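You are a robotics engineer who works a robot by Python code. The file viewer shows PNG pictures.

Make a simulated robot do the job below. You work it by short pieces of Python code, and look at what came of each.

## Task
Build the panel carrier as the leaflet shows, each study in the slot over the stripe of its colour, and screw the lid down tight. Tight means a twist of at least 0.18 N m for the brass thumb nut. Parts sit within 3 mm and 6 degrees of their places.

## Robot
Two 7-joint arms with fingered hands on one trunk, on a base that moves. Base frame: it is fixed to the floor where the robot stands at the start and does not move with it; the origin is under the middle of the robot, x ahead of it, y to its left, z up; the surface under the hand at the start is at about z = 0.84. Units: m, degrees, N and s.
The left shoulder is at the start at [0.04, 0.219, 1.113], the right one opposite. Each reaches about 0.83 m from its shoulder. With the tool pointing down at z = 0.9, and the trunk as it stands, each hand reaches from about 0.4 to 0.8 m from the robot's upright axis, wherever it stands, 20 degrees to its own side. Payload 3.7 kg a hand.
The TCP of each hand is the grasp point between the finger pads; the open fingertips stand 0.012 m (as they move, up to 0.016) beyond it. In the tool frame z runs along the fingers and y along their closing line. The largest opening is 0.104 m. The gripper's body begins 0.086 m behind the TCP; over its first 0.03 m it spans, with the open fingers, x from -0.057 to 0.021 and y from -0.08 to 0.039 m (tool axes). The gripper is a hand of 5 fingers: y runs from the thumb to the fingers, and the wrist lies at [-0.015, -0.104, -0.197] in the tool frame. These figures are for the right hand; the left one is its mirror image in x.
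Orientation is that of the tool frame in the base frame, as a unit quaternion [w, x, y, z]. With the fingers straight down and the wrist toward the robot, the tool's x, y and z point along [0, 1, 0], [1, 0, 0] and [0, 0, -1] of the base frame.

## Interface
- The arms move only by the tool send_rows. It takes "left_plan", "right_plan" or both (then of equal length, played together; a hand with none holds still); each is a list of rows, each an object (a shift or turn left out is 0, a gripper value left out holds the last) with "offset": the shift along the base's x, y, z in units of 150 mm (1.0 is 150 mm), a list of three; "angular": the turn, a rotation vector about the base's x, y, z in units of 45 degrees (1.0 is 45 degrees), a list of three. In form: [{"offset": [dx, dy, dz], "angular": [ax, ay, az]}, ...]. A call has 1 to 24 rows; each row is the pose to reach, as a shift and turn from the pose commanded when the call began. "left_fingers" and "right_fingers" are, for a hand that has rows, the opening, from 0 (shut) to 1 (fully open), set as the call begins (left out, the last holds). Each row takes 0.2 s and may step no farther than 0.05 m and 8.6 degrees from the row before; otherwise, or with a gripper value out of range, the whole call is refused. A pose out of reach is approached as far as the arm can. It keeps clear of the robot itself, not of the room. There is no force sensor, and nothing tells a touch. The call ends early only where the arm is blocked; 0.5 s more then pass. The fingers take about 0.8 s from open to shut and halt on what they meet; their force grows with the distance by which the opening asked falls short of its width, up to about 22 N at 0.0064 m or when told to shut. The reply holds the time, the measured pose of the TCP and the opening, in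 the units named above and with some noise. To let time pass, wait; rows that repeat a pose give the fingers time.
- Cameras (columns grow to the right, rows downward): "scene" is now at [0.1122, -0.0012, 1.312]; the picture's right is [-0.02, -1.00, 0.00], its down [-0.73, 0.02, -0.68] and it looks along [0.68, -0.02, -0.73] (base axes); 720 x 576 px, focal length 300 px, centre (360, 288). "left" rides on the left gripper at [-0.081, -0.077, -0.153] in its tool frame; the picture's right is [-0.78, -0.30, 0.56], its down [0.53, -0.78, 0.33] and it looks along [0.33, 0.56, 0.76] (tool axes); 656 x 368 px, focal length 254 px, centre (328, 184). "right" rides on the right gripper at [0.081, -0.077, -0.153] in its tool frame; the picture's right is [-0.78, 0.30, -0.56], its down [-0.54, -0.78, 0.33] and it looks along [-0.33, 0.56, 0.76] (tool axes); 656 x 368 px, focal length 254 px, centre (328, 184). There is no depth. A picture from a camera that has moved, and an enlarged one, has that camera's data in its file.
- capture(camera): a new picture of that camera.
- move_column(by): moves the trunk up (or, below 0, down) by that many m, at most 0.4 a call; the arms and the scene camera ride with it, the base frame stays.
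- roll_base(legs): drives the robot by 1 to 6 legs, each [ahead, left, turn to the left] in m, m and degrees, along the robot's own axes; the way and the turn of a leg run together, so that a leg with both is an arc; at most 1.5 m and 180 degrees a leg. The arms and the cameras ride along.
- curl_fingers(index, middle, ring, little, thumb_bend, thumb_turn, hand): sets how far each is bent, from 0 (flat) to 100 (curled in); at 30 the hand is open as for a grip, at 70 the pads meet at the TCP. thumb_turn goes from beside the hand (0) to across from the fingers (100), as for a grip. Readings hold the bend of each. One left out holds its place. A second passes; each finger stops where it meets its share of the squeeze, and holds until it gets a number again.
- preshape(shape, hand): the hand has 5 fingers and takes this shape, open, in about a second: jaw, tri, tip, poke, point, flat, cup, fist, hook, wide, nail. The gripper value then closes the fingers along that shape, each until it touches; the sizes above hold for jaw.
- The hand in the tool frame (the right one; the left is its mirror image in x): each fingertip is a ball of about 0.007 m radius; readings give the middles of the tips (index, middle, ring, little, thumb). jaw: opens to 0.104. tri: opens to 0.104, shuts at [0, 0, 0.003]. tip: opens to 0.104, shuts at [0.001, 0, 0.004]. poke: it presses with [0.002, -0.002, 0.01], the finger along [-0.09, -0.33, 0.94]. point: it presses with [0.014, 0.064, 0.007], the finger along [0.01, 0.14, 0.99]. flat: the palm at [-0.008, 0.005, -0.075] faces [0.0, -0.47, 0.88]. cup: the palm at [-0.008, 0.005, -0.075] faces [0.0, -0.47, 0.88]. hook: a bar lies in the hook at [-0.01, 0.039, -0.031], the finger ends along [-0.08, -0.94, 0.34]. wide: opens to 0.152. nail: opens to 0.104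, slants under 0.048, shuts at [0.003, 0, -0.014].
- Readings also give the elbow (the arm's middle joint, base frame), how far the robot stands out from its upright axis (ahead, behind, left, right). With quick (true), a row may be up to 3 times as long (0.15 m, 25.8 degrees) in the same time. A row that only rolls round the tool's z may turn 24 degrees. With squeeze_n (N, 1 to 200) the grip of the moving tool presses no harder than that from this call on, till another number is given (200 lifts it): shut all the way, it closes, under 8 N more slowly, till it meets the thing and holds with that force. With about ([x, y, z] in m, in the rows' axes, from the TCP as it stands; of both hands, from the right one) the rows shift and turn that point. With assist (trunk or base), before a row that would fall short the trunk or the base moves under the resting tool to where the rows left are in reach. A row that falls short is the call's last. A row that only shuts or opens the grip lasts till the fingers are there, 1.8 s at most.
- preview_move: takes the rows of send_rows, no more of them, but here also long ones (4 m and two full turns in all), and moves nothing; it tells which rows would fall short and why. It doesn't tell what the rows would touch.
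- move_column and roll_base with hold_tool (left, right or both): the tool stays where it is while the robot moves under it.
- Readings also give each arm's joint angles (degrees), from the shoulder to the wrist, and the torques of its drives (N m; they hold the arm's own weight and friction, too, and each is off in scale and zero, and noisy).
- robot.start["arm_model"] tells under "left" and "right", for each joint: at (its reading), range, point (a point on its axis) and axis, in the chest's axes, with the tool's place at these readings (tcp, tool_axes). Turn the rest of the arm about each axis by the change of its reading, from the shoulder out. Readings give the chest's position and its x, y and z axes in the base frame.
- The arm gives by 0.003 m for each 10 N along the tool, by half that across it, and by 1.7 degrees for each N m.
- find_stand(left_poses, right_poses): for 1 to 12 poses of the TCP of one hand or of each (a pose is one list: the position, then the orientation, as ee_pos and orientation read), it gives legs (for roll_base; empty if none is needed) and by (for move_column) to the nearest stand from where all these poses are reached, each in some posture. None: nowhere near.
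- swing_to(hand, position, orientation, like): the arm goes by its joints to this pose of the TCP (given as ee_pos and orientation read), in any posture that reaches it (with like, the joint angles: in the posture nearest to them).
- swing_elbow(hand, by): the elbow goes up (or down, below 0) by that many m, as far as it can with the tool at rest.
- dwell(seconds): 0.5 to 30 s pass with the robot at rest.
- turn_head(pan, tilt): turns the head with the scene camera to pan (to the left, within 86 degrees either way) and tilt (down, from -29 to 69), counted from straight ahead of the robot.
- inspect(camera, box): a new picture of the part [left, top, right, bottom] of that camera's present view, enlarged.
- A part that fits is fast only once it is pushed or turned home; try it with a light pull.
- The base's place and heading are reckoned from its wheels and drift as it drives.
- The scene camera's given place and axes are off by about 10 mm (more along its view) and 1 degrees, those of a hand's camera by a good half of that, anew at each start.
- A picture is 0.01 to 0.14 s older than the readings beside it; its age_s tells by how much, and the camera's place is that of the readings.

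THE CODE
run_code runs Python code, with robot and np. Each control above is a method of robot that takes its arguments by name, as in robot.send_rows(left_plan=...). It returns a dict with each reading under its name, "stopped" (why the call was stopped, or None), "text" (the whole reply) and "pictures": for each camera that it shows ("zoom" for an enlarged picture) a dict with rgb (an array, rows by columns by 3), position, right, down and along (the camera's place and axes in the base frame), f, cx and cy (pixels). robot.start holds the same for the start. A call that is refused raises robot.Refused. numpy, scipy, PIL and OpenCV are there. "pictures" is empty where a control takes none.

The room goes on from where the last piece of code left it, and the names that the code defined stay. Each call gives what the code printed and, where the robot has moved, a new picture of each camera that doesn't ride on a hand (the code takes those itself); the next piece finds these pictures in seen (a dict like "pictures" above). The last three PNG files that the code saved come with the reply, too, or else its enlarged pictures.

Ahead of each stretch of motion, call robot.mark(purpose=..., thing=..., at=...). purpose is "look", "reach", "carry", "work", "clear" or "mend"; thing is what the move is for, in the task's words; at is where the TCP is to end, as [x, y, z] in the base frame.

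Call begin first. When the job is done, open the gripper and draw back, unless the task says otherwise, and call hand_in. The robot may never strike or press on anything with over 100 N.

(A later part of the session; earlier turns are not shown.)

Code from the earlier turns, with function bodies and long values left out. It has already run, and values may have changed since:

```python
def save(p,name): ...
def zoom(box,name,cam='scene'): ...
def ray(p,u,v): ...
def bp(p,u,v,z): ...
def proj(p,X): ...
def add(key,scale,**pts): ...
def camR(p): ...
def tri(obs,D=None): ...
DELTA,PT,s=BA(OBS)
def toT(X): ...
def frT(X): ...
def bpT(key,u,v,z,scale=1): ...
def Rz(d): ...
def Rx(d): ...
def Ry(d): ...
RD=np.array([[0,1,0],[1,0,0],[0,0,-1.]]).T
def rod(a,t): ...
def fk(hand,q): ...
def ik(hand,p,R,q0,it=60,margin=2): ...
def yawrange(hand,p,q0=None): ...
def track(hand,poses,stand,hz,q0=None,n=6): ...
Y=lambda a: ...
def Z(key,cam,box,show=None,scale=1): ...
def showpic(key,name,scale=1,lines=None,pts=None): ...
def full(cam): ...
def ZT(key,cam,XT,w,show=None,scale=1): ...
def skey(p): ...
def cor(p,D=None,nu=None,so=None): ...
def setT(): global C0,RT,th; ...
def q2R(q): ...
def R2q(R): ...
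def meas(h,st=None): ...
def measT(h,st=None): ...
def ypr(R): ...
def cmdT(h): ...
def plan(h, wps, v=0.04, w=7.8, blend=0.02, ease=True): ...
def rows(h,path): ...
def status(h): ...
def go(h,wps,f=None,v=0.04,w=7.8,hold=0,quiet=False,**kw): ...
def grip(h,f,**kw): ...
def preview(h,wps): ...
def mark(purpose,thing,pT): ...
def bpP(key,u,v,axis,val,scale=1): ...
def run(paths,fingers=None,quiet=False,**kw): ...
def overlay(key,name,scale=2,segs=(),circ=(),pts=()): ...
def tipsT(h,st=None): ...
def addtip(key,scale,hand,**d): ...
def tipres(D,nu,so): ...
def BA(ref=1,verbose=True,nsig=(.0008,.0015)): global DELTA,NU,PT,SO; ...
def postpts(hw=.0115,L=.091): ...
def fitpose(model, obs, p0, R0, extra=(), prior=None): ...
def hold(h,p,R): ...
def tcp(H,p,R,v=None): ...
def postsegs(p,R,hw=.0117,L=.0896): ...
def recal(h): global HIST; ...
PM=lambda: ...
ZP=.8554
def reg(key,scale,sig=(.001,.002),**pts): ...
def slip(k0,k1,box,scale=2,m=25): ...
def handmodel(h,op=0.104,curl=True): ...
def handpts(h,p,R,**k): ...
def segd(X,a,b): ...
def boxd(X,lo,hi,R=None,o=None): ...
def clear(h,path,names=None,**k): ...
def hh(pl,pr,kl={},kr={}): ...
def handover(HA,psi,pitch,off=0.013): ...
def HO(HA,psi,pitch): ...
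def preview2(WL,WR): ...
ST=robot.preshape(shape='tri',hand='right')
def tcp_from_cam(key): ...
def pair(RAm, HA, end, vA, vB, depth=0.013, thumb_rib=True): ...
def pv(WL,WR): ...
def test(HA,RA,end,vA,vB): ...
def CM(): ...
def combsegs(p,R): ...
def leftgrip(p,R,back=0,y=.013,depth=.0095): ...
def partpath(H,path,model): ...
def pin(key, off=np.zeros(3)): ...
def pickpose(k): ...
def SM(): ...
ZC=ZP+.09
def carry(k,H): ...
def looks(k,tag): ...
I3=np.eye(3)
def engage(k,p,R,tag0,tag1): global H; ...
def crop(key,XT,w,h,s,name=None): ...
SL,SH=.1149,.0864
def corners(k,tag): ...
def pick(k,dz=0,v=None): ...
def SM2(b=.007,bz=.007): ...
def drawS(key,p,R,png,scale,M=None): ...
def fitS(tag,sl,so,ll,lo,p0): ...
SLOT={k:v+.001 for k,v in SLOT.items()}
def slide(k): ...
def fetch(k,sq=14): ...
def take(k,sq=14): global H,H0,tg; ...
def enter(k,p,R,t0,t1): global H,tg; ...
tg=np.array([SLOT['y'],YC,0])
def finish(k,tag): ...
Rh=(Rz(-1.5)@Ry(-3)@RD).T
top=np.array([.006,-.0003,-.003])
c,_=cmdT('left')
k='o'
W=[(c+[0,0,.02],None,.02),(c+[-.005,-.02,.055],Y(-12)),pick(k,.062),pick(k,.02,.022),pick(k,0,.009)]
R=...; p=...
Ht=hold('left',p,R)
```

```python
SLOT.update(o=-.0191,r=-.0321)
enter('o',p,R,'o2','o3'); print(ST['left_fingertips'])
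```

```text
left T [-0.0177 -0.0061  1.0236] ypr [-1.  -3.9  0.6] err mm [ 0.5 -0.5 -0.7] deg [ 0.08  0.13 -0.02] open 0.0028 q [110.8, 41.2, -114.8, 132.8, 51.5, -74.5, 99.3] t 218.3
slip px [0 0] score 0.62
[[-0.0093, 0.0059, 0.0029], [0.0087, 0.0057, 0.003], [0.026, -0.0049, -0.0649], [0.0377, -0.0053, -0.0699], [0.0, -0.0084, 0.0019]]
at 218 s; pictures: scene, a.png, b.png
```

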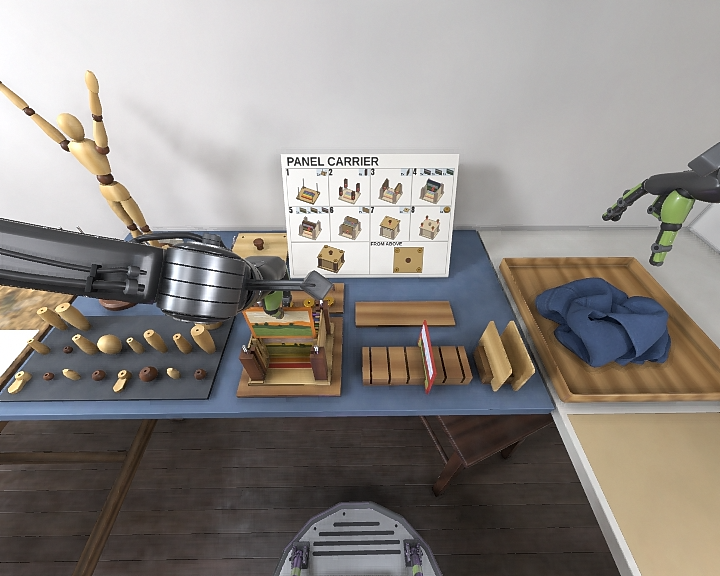

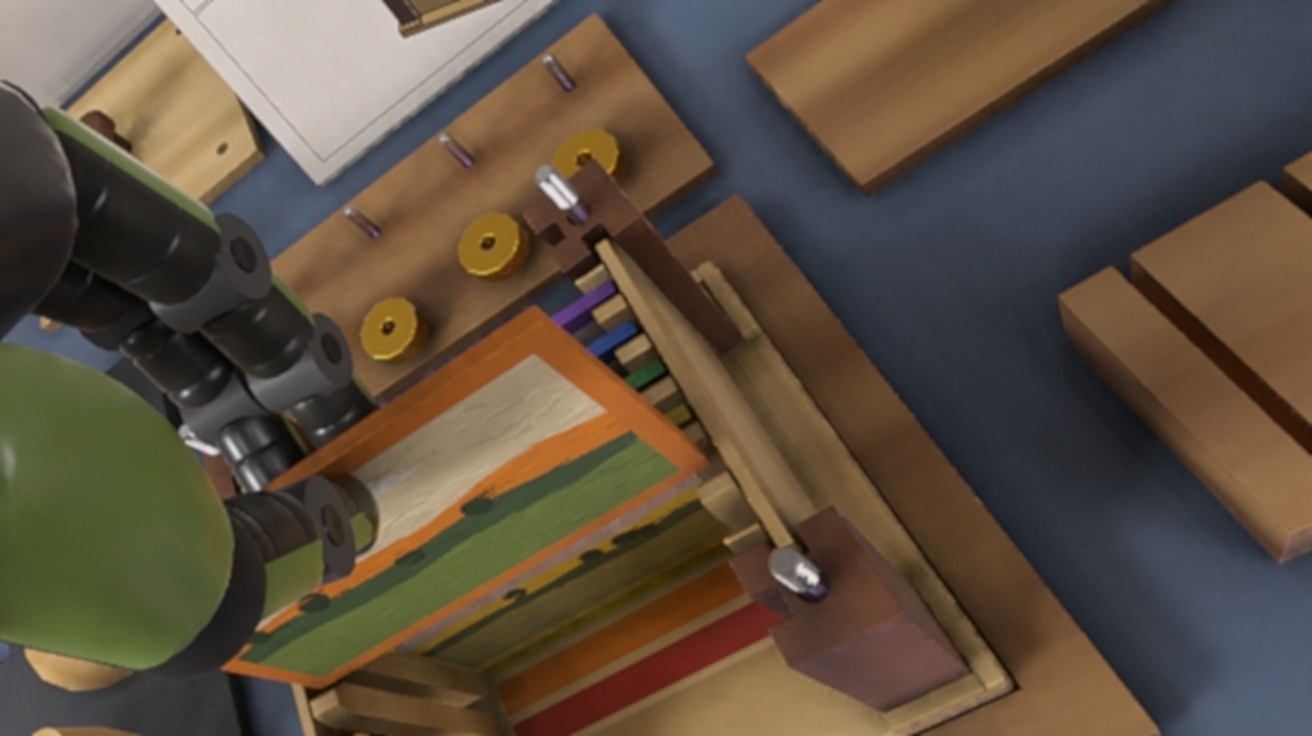

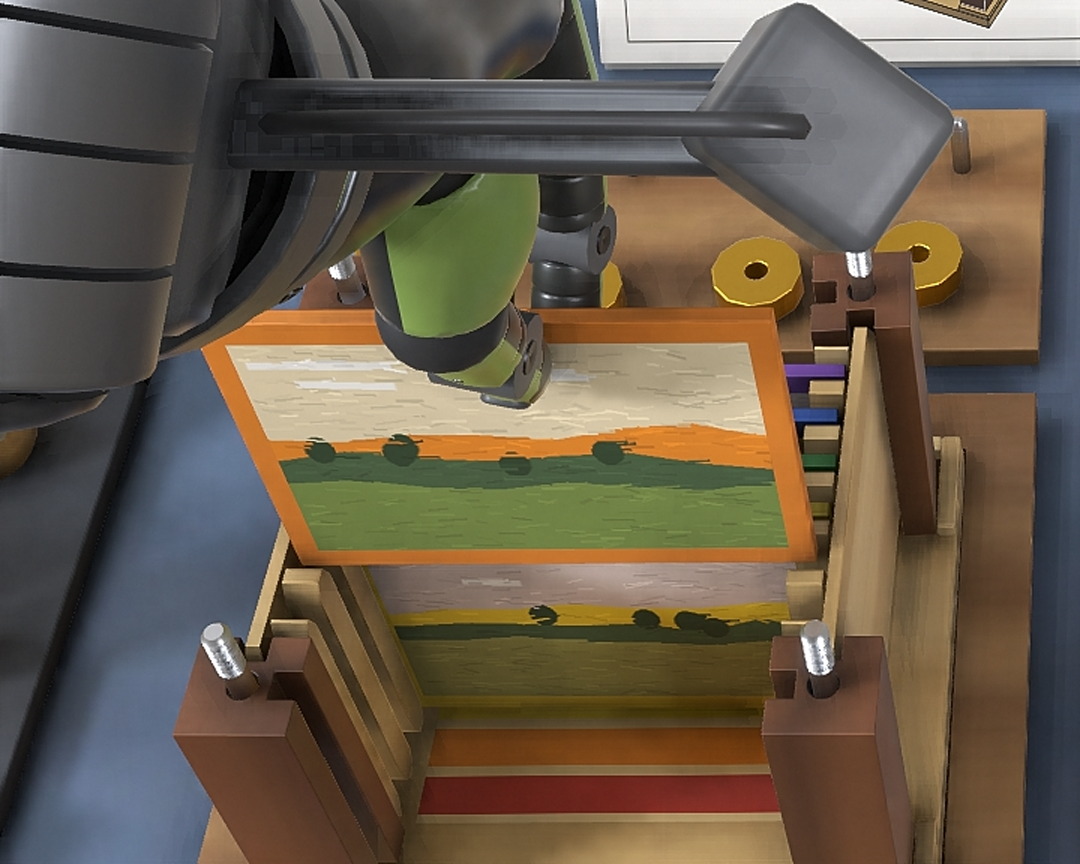

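```python
finish('o','o5')
```

```text
left T [-0.0178 -0.0062  0.9534] ypr [-1.1 -3.9  0.6] err mm [ 0.3 -0.7 -0.9] deg [ 0.08  0.13 -0.18] open 0.0023 q [101.7, 39.1, -120.5, 130.7, 38.3, -73.0, 105.3] t 220.2
slip px [-1  1] score 0.83
left T [-0.0177 -0.0059  0.9536] ypr [-1.  -3.9  0.6] err mm [ 0.4 -0.4 -0.7] deg [ 0.08  0.13 -0.02] open 0.0116 q [101.8, 39.2, -120.5, 130.7, 38.3, -73.0, 105.3] t 221.5
at 222 s; pictures: scene, c.png, a.png, b.png
```

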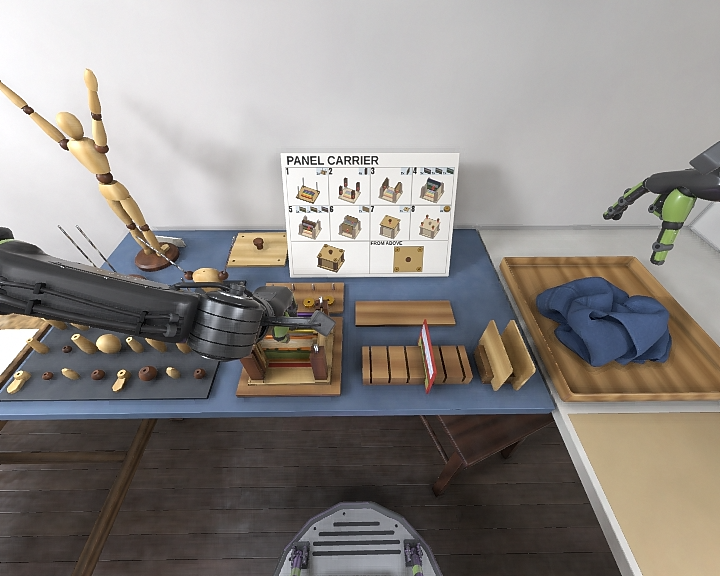

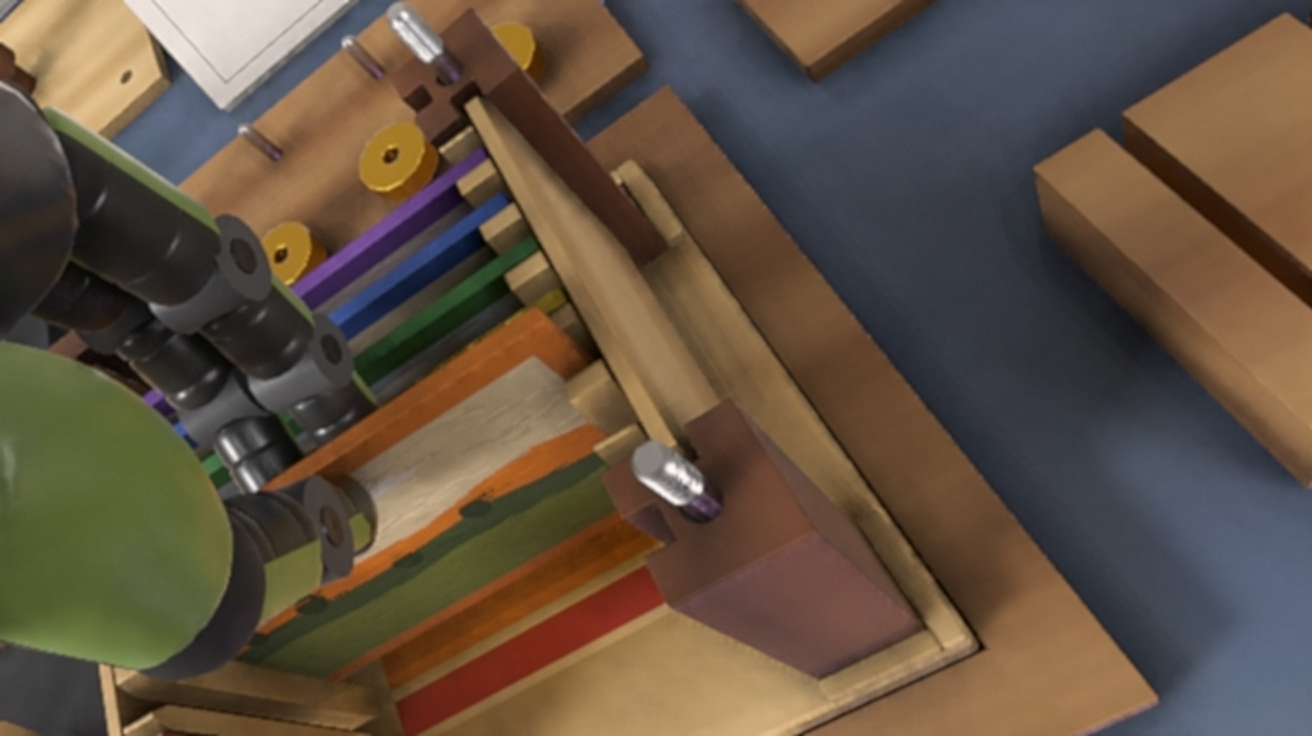

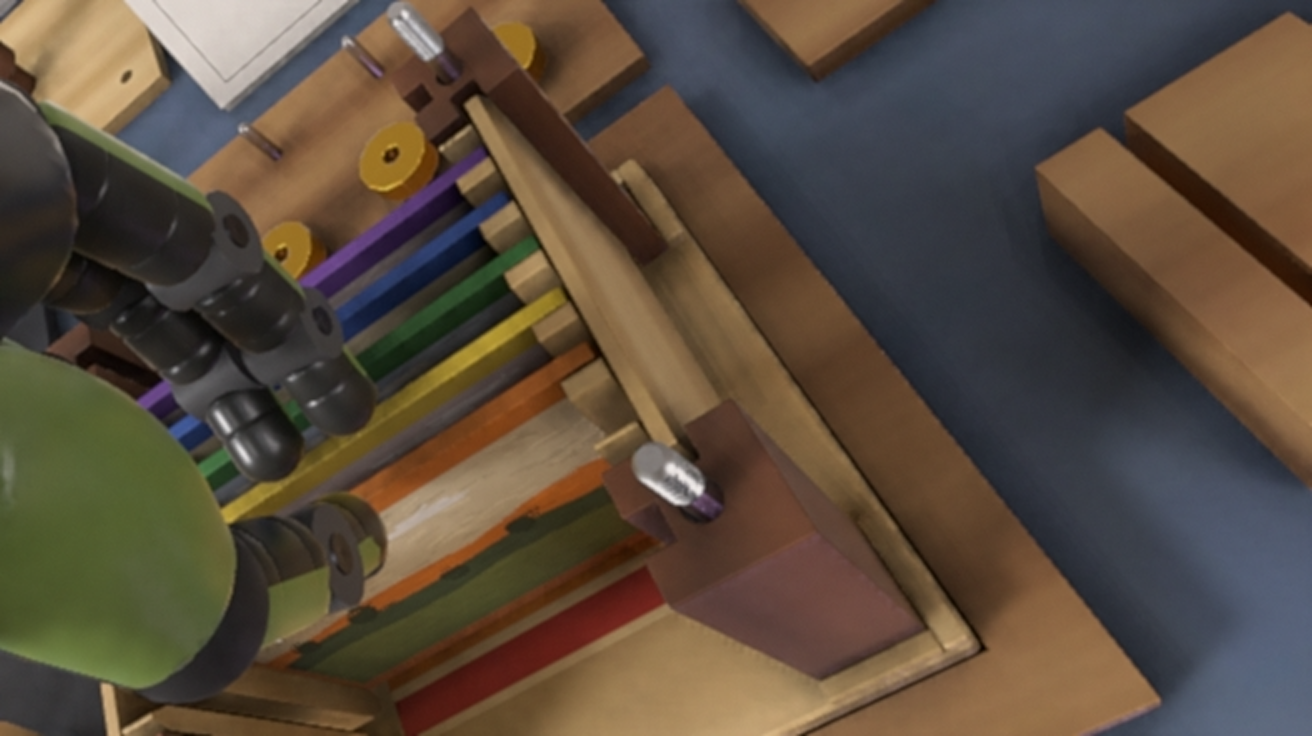

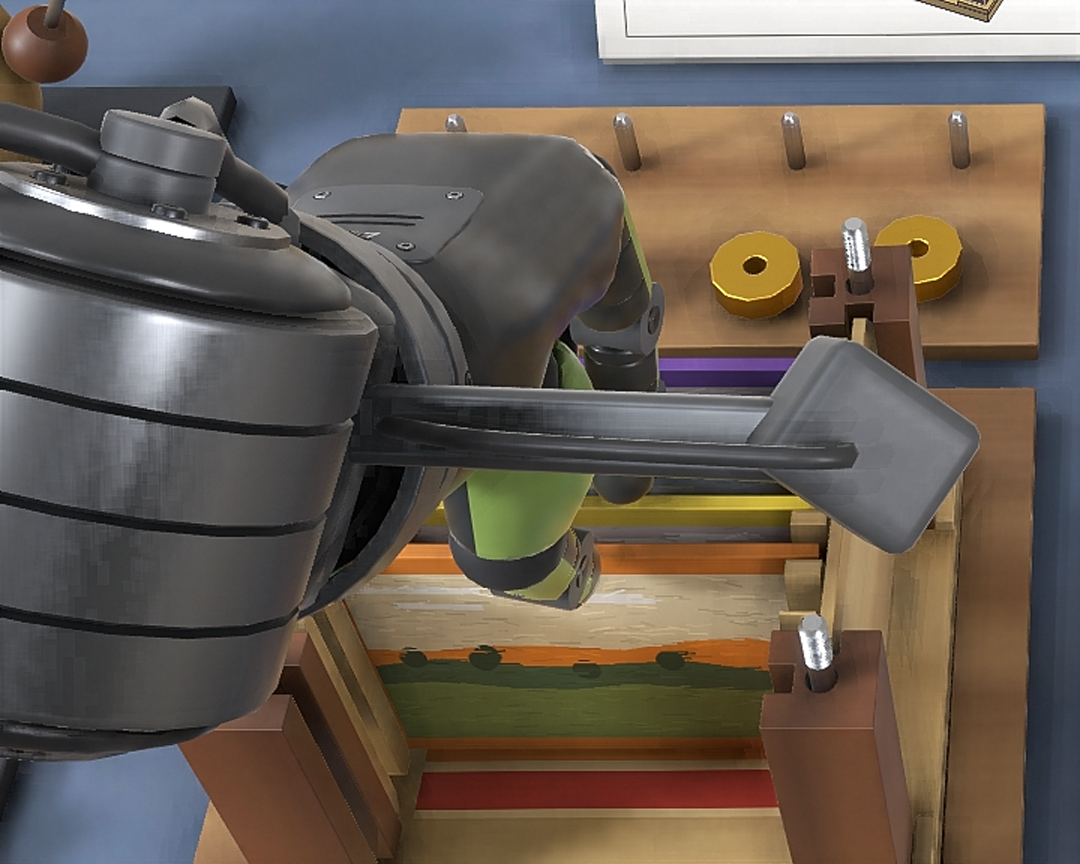

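```python
Rh=(Rz(-1.2)@Ry(-3.5)@RD).T; top=np.array([.006,-.0005,-.003]); Hn=('left',top-Rh@[0,0,SH],Rh)
print(pv([tcp(Hn,[SLOT['r'],0,.976],I3),tcp(Hn,[SLOT['r'],0,ZP+.015],I3)],None))
fetch('r'); Z('lr0','left',[190,130,450,276],'c.png',2)
p,_=measT('left')
if abs(p[2]-cmdT('left')[0][2])<.003: take('r')
```

```text
every row is in reach
left T [-0.0413 -0.2679  0.9321] ypr [-91.3  -3.4  -0.3] err mm [-0.   0.5  0.1] deg [ 0.08  0.31 -0.15] open 0.0102 q [91.4, 8.3, -109.6, 89.2, 105.9, -31.3, -20.3] t 225.6
left T [-0.0408 -0.2677  0.9317] ypr [-91.2  -3.4  -0.3] err mm [ 0.5  0.8 -0.3] deg [ 0.08  0.31 -0.04] open 0.0002 q [91.3, 8.3, -109.6, 89.2, 105.8, -31.3, -20.3] t 226.7
[[-0.0079, 0.0075, 0.0036], [0.0087, 0.0069, 0.004], [0.0246, -0.0076, -0.059], [0.0354, -0.0083, -0.0652], [0.0003, -0.0056, 0.0032]]
left T [-0.0319 -0.0064  1.0328] ypr [-1.5 -3.3  0.1] err mm [-0.3 -0.4 -1. ] deg [ 0.09  0.22 -0.33] open 0.0002 q [125.3, 36.7, -127.5, 135.3, 55.8, -65.2, 106.5] t 230.8
[[-0.0086, 0.0068, 0.0043], [0.0087, 0.0069, 0.004], [0.0248, -0.0041, -0.0663], [0.0371, -0.0051, -0.0712], [0.0, -0.0074, 0.0028]]
at 231 s; pictures: scene, c.png, a.png, b.png
```

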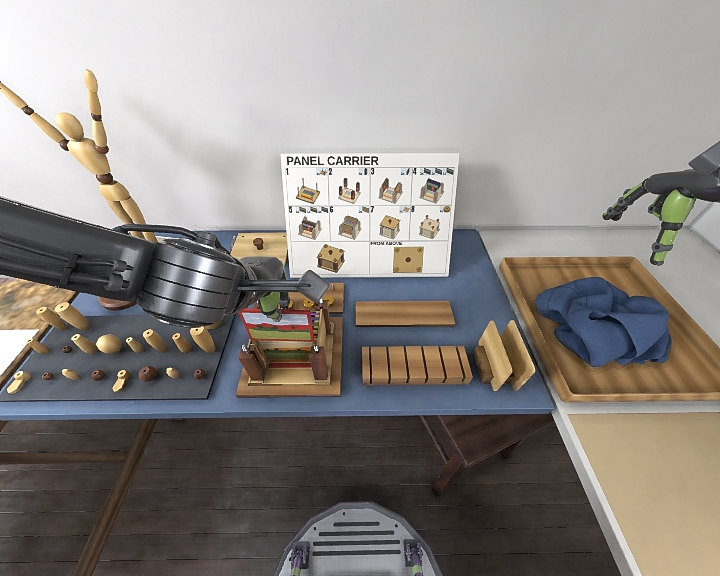

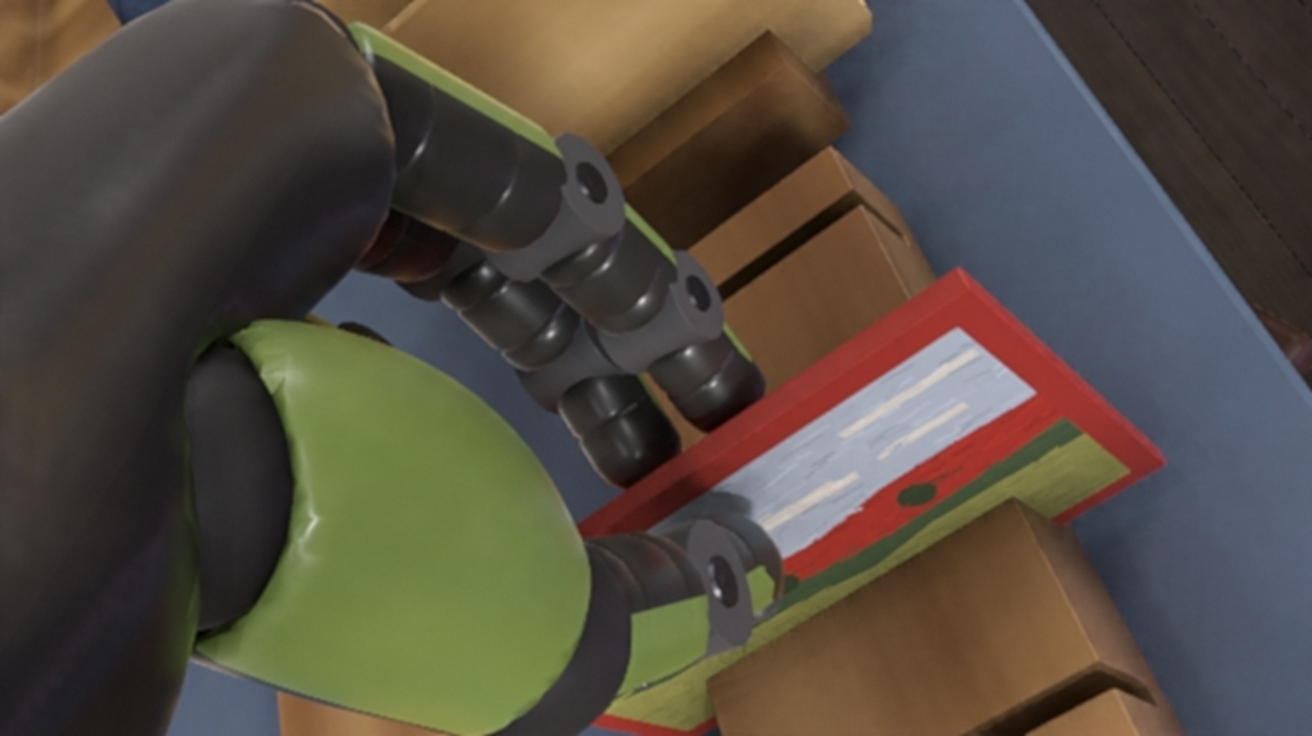

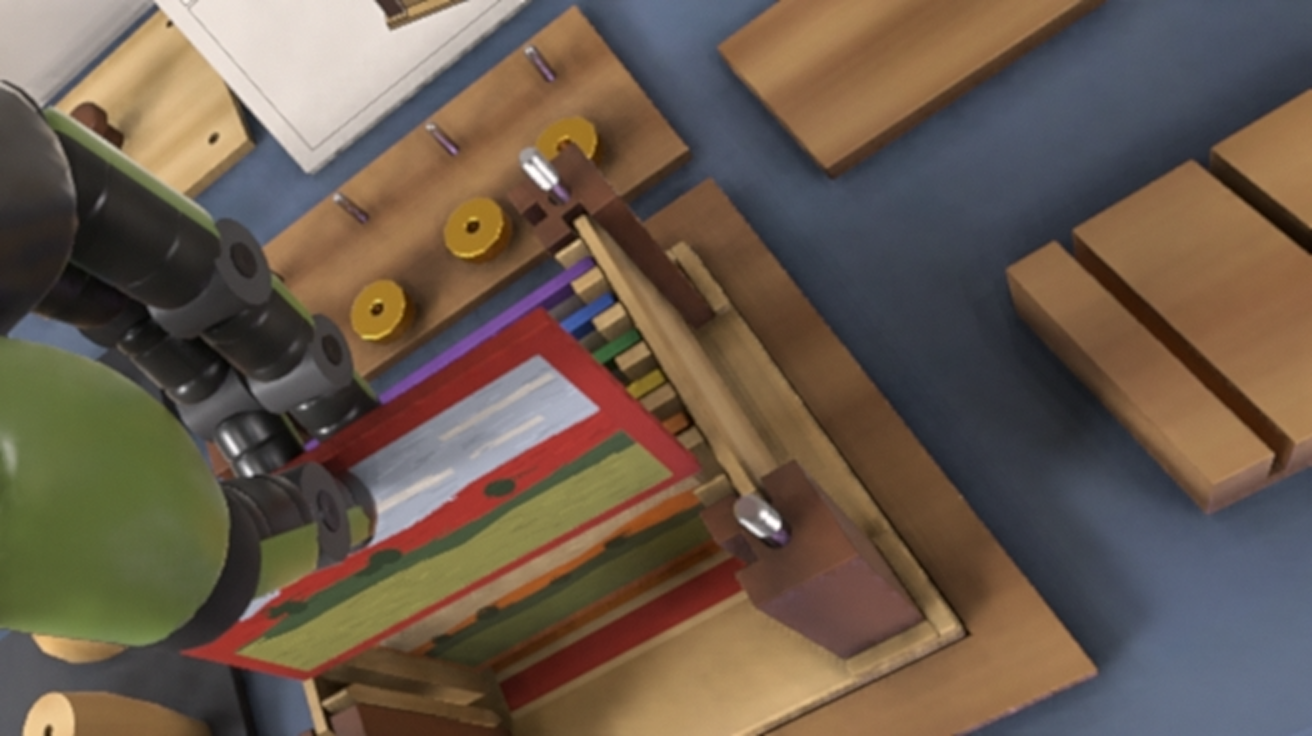

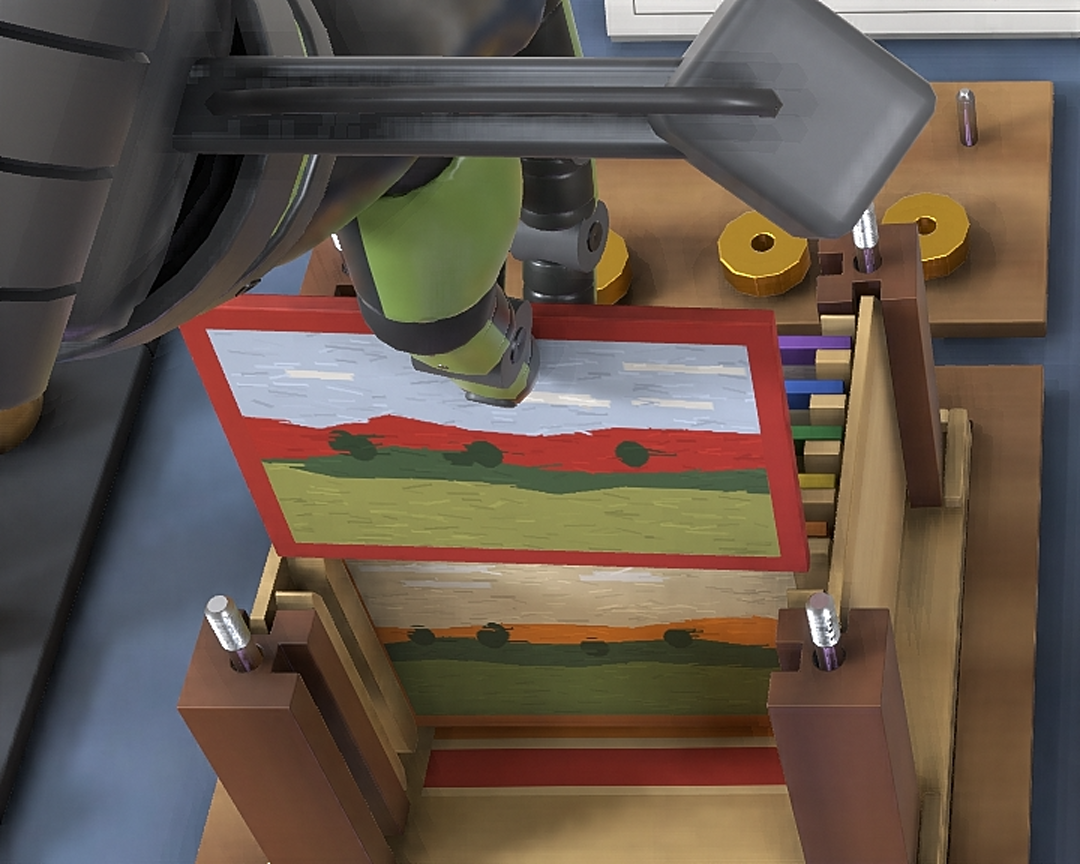

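```python
p,R=fitS('r2',dict(tFL=(218,604),tFR=(820,601),n4=(925,224),n3=(763,242)),
 dict(TR=(774,322),TRb=(773,310),BL=(278,556),BR=(809,572),iTL=(205,329),iTR=(747,346),iBL=(293,541),iBR=(781,556)),
 dict(tBR=(530,158),tFR=(748,510),n3=(473,227),n2=(377,309)),
 dict(TRb=(541,306),BR=(701,469),BL=(307,679),iTR=(539,353),iBR=(673,476),iBL=(304,670)),tg+[0,0,ZC+.005])
for uv in [(789,592),(312,593)]: print(bpT('sr2',*uv,.9439,1.5).round(4),end=' ')
Ht=hold('left',p,R); print(pv([tcp(Ht,tg+[0,0,ZC],I3),tcp(Ht,tg+[0,0,ZP+.0155],I3)],None))
clear('left',plan('left',[tcp(Ht,tg+[0,0,ZC],I3),tcp(Ht,tg+[0,0,ZP+.0155],I3)]),names=['rods','posts'],op=.012)
```

```text
reg sr2 [ 0.1  0.7 -0.   0.5 -0.1 -2.1] res [ 0.2  0.5 -0.1 -0.1  0.1  0.2 -0.2 -0.9]
pin [-0.   0.3  0.7  3.4 -3.2 -4.3]
reg lr2 [ 0.1 -0.4  0.1  0.5 -0.1 -3.5] res [-1.1  0.4  0.4 -0.2 -0.  -0.1  0.2 -0.1]
cam tcp [-0.032  -0.0068  1.034 ] [-0.0315 -0.006   1.0338]
fit p [-0.0326  0.0012  0.9505] rot xyz deg vs nominal [ 1.41  0.62 -1.57] extra [5.11 6.46] sd mm [0.29 0.18 0.34] deg [0.13 0.22 0.15]
 res [-2.   2.4  0.4 -0.5 -0.5  0.4 -0.8  0.2  0.2 -0.1  0.4 -0.4  0.7 -0.2  0.4 -0.5 -0.   0.1  0.2  0.1  0.1 -0.2]
fit p [-0.0321  0.0014  0.95  ] rot xyz deg vs nominal [ 1.45  0.7  -1.49] extra [5.06 6.44] sd mm [0.3  0.18 0.43] deg [0.11 0.21 0.14]
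 res [-2.1  1.6  0.3 -1.3 -0.4  0.1 -1.  -0.5  0.4 -0.6  0.5 -1.2  0.6 -0.5  0.3 -1.2  0.   0.8  0.6  1.2 -0.4  2.   0.6  1.2  0.2 -0.9  1.6  0.7 -0.
  0.1 -0.9  0.2  0.1 -0.2]
BL [-0.0306  0.0588  0.9514]
BR [-0.0336 -0.056   0.9485]
[-0.0379 -0.0517  0.9439] [-0.0373  0.0522  0.9439] every row is in reach
{'rods': (34, 3), 'posts': (35, 3)} of 4
at 231 s; pictures: scene
```

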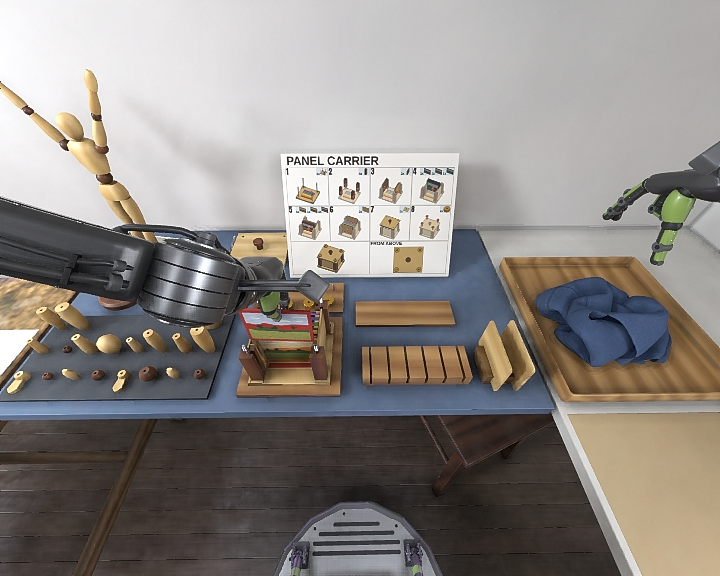

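```python
enter('r',p,R,'r2','r3'); print(ST['left_fingertips'])
```

```text
left T [-0.0326 -0.0058  1.0248] ypr [ 0.2 -4.  -1.3] err mm [-0.3 -0.8 -0.1] deg [ 0.15  0.21 -0.14] open 0.0002 q [120.8, 38.6, -125.2, 136.0, 52.0, -68.2, 108.3] t 232.1
slip px [1 1] score 0.77
[[-0.0079, 0.0069, 0.0029], [0.008, 0.0062, 0.0041], [0.0248, -0.0041, -0.0663], [0.0371, -0.0051, -0.0712], [0.0, -0.0074, 0.0028]]
at 232 s; pictures: scene, a.png, b.png
```

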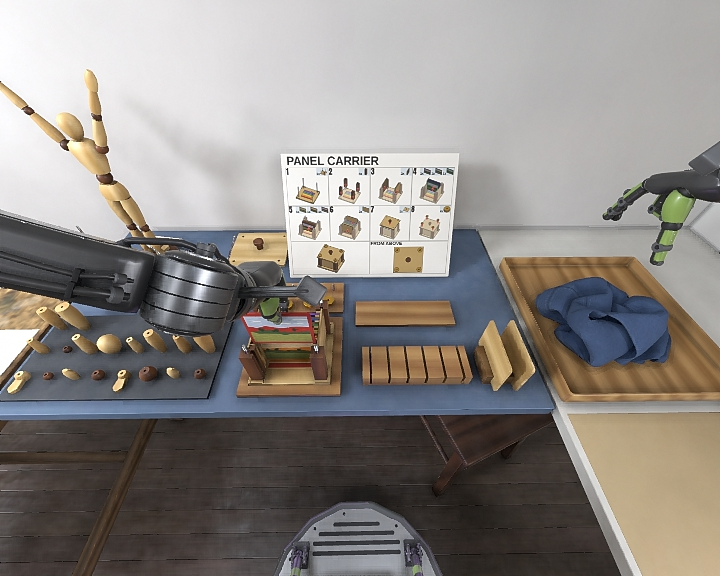

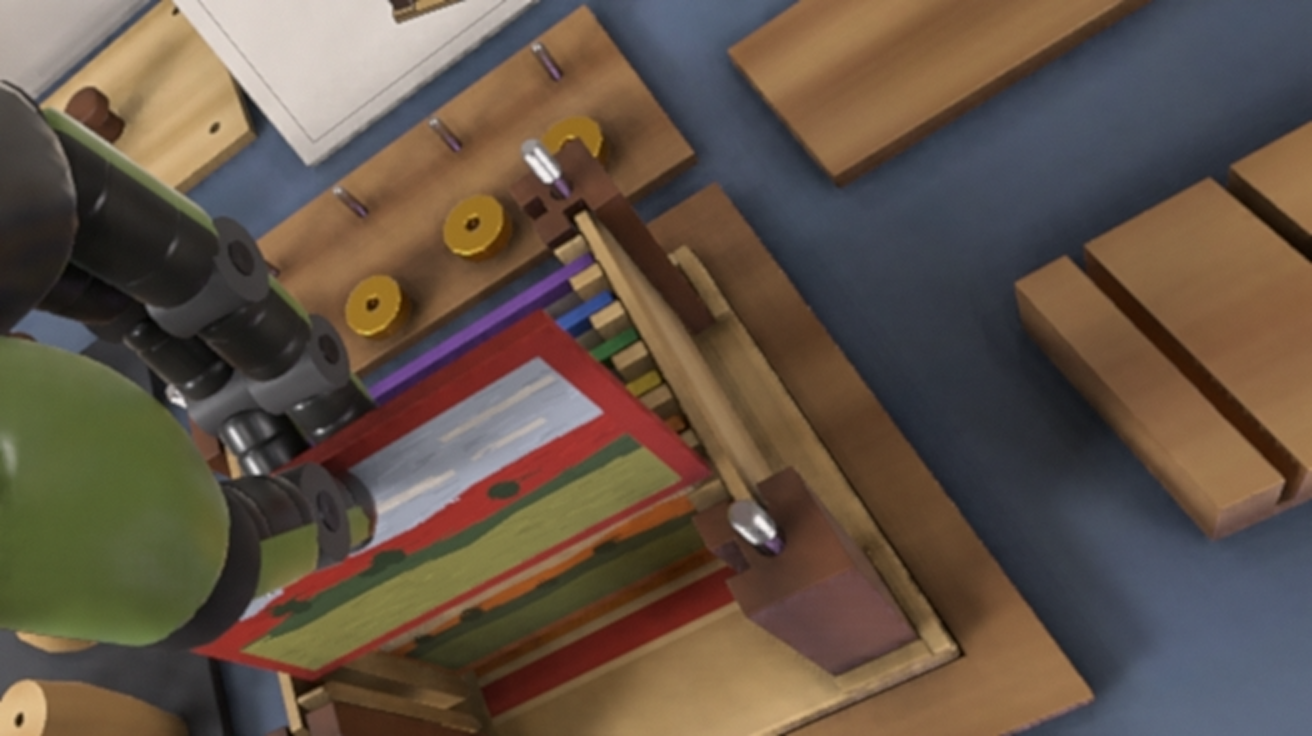

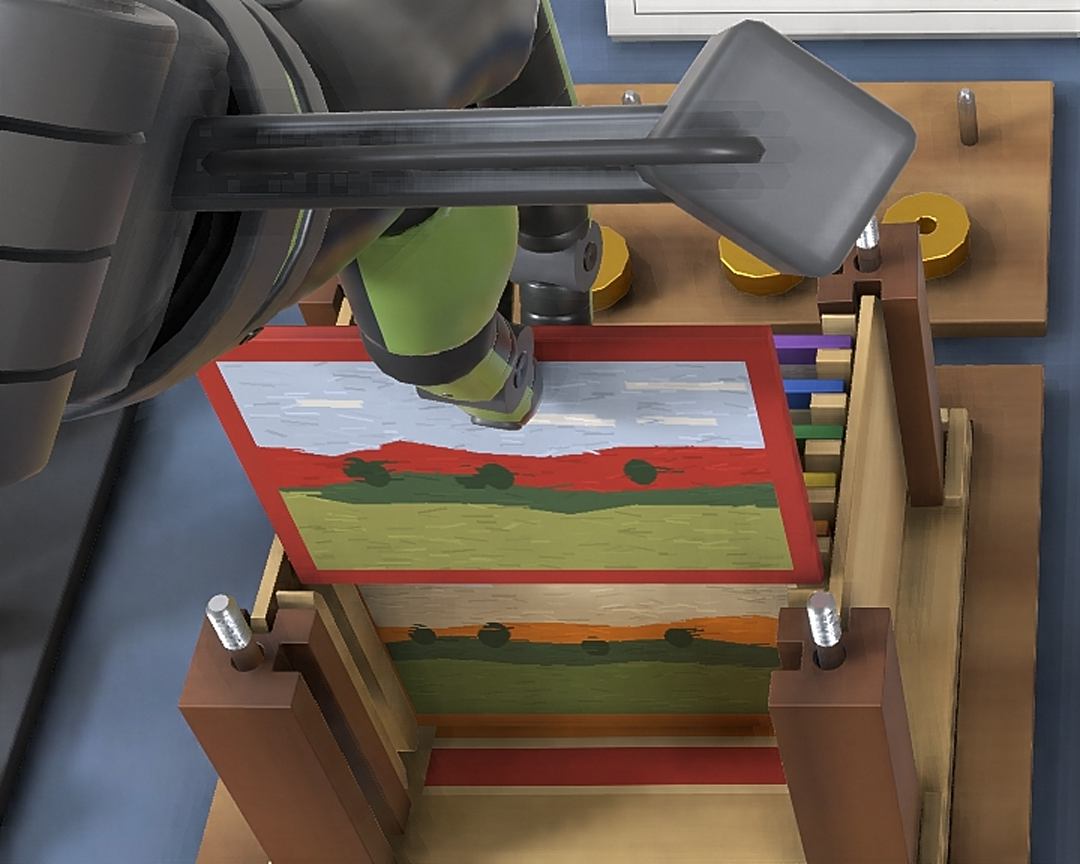

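```python
tg=np.array([SLOT['r'],.0012,0]); finish('r','r5')
```

```text
left T [-0.032  -0.0038  0.954 ] ypr [ 0.1 -4.  -1.3] err mm [ 0.4  0.2 -0.9] deg [ 0.16  0.21 -0.3 ] open 0.0002 q [106.1, 38.1, -126.6, 133.9, 36.6, -71.0, 112.9] t 234.2
slip px [-1 -1] score 0.87
left T [-0.0318 -0.0041  0.9544] ypr [ 0.1 -4.  -1.3] err mm [ 0.5 -0.  -0.5] deg [ 0.16  0.21 -0.3 ] open 0.0129 q [106.2, 38.1, -126.6, 133.9, 36.6, -71.1, 112.9] t 235.5
at 235 s; pictures: scene, c.png, a.png, b.png
```

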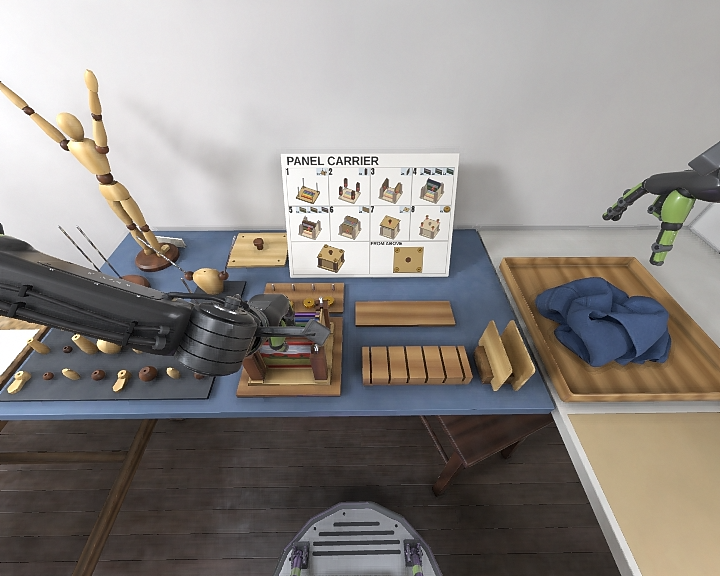

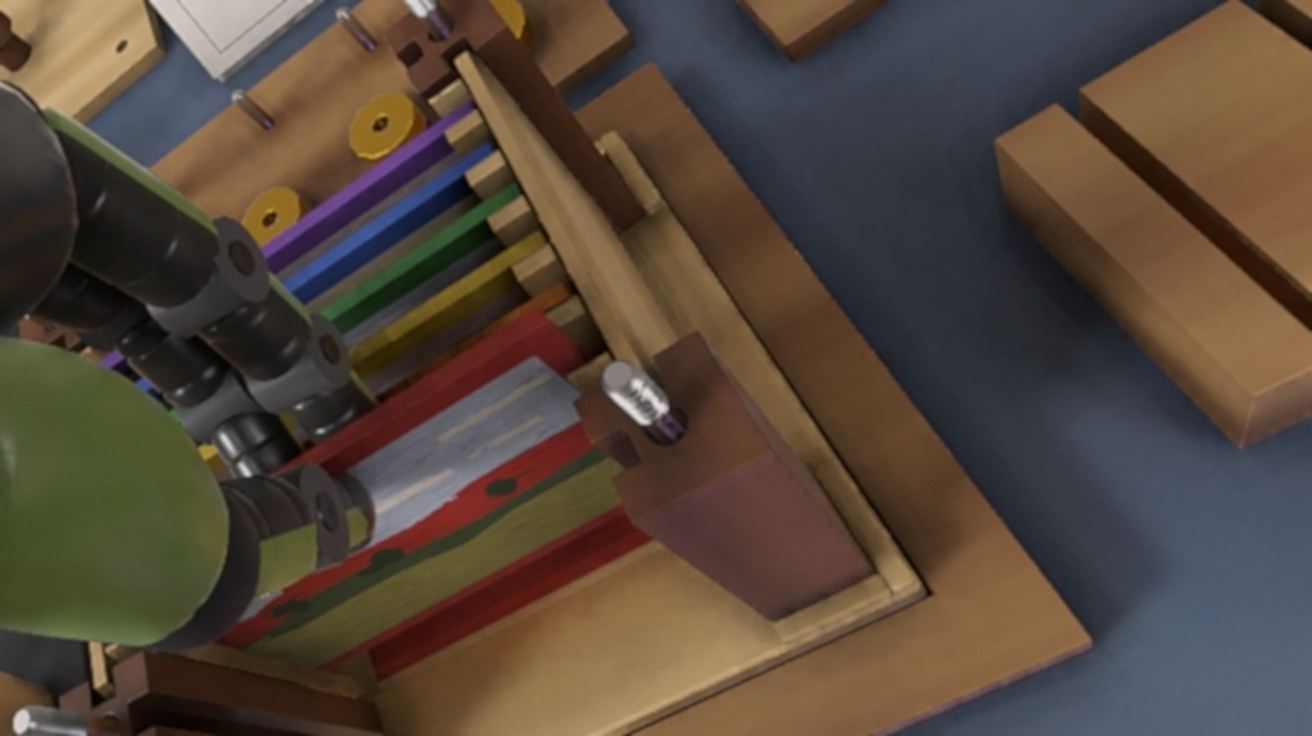

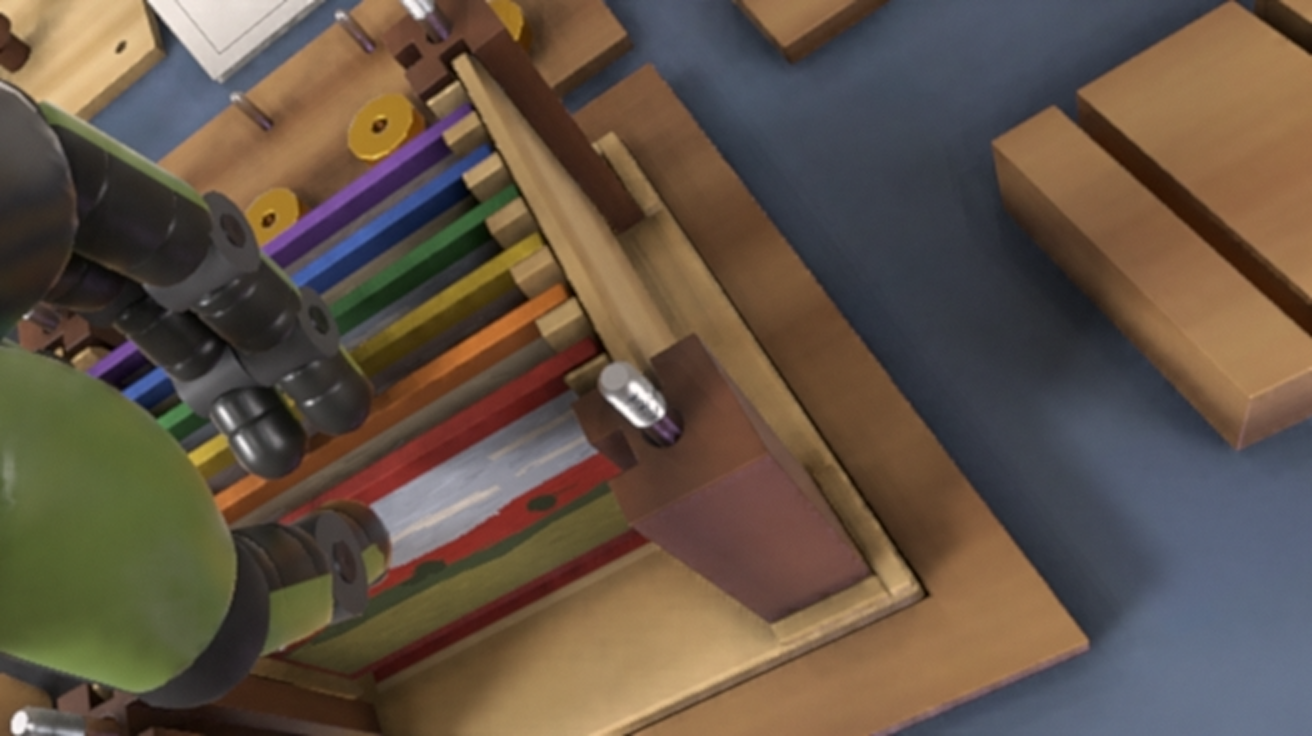

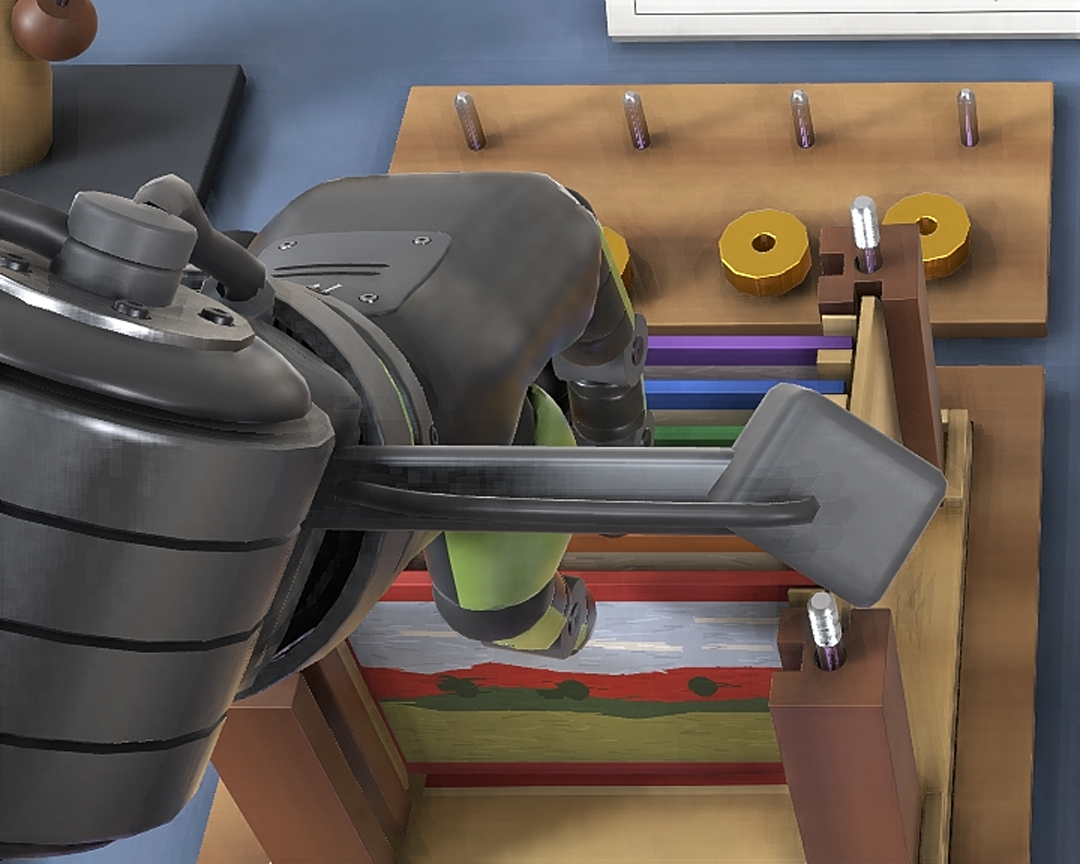

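```python
ZT('sw','scene',[-.039,-.42,.90],100,'a.png',1.5)
Z('leaf6','scene',[325,200,415,272],'b.png',1.5)
print({k:toT(PT[k]).round(4) for k in PT if k[0]=='w' or k.startswith('lid') or 'kn' in k})
showpic('ly0','c.png',2)
```

```text
{'lidBR': array([0.4012, 0.0843, 0.8477]), 'lidFL': array([0.2913, 0.2076, 0.8476]), 'lidFR': array([0.2921, 0.0831, 0.8477]), 'w1F': array([ 0.0125, -0.3979,  0.9413]), 'w1N': array([-0.0891, -0.3976,  0.9407]), 'w2F': array([ 0.0117, -0.4372,  0.9421]), 'w2N': array([-0.0897, -0.4372,  0.9417])}
at 235 s; pictures: a.png, b.png, c.png
```

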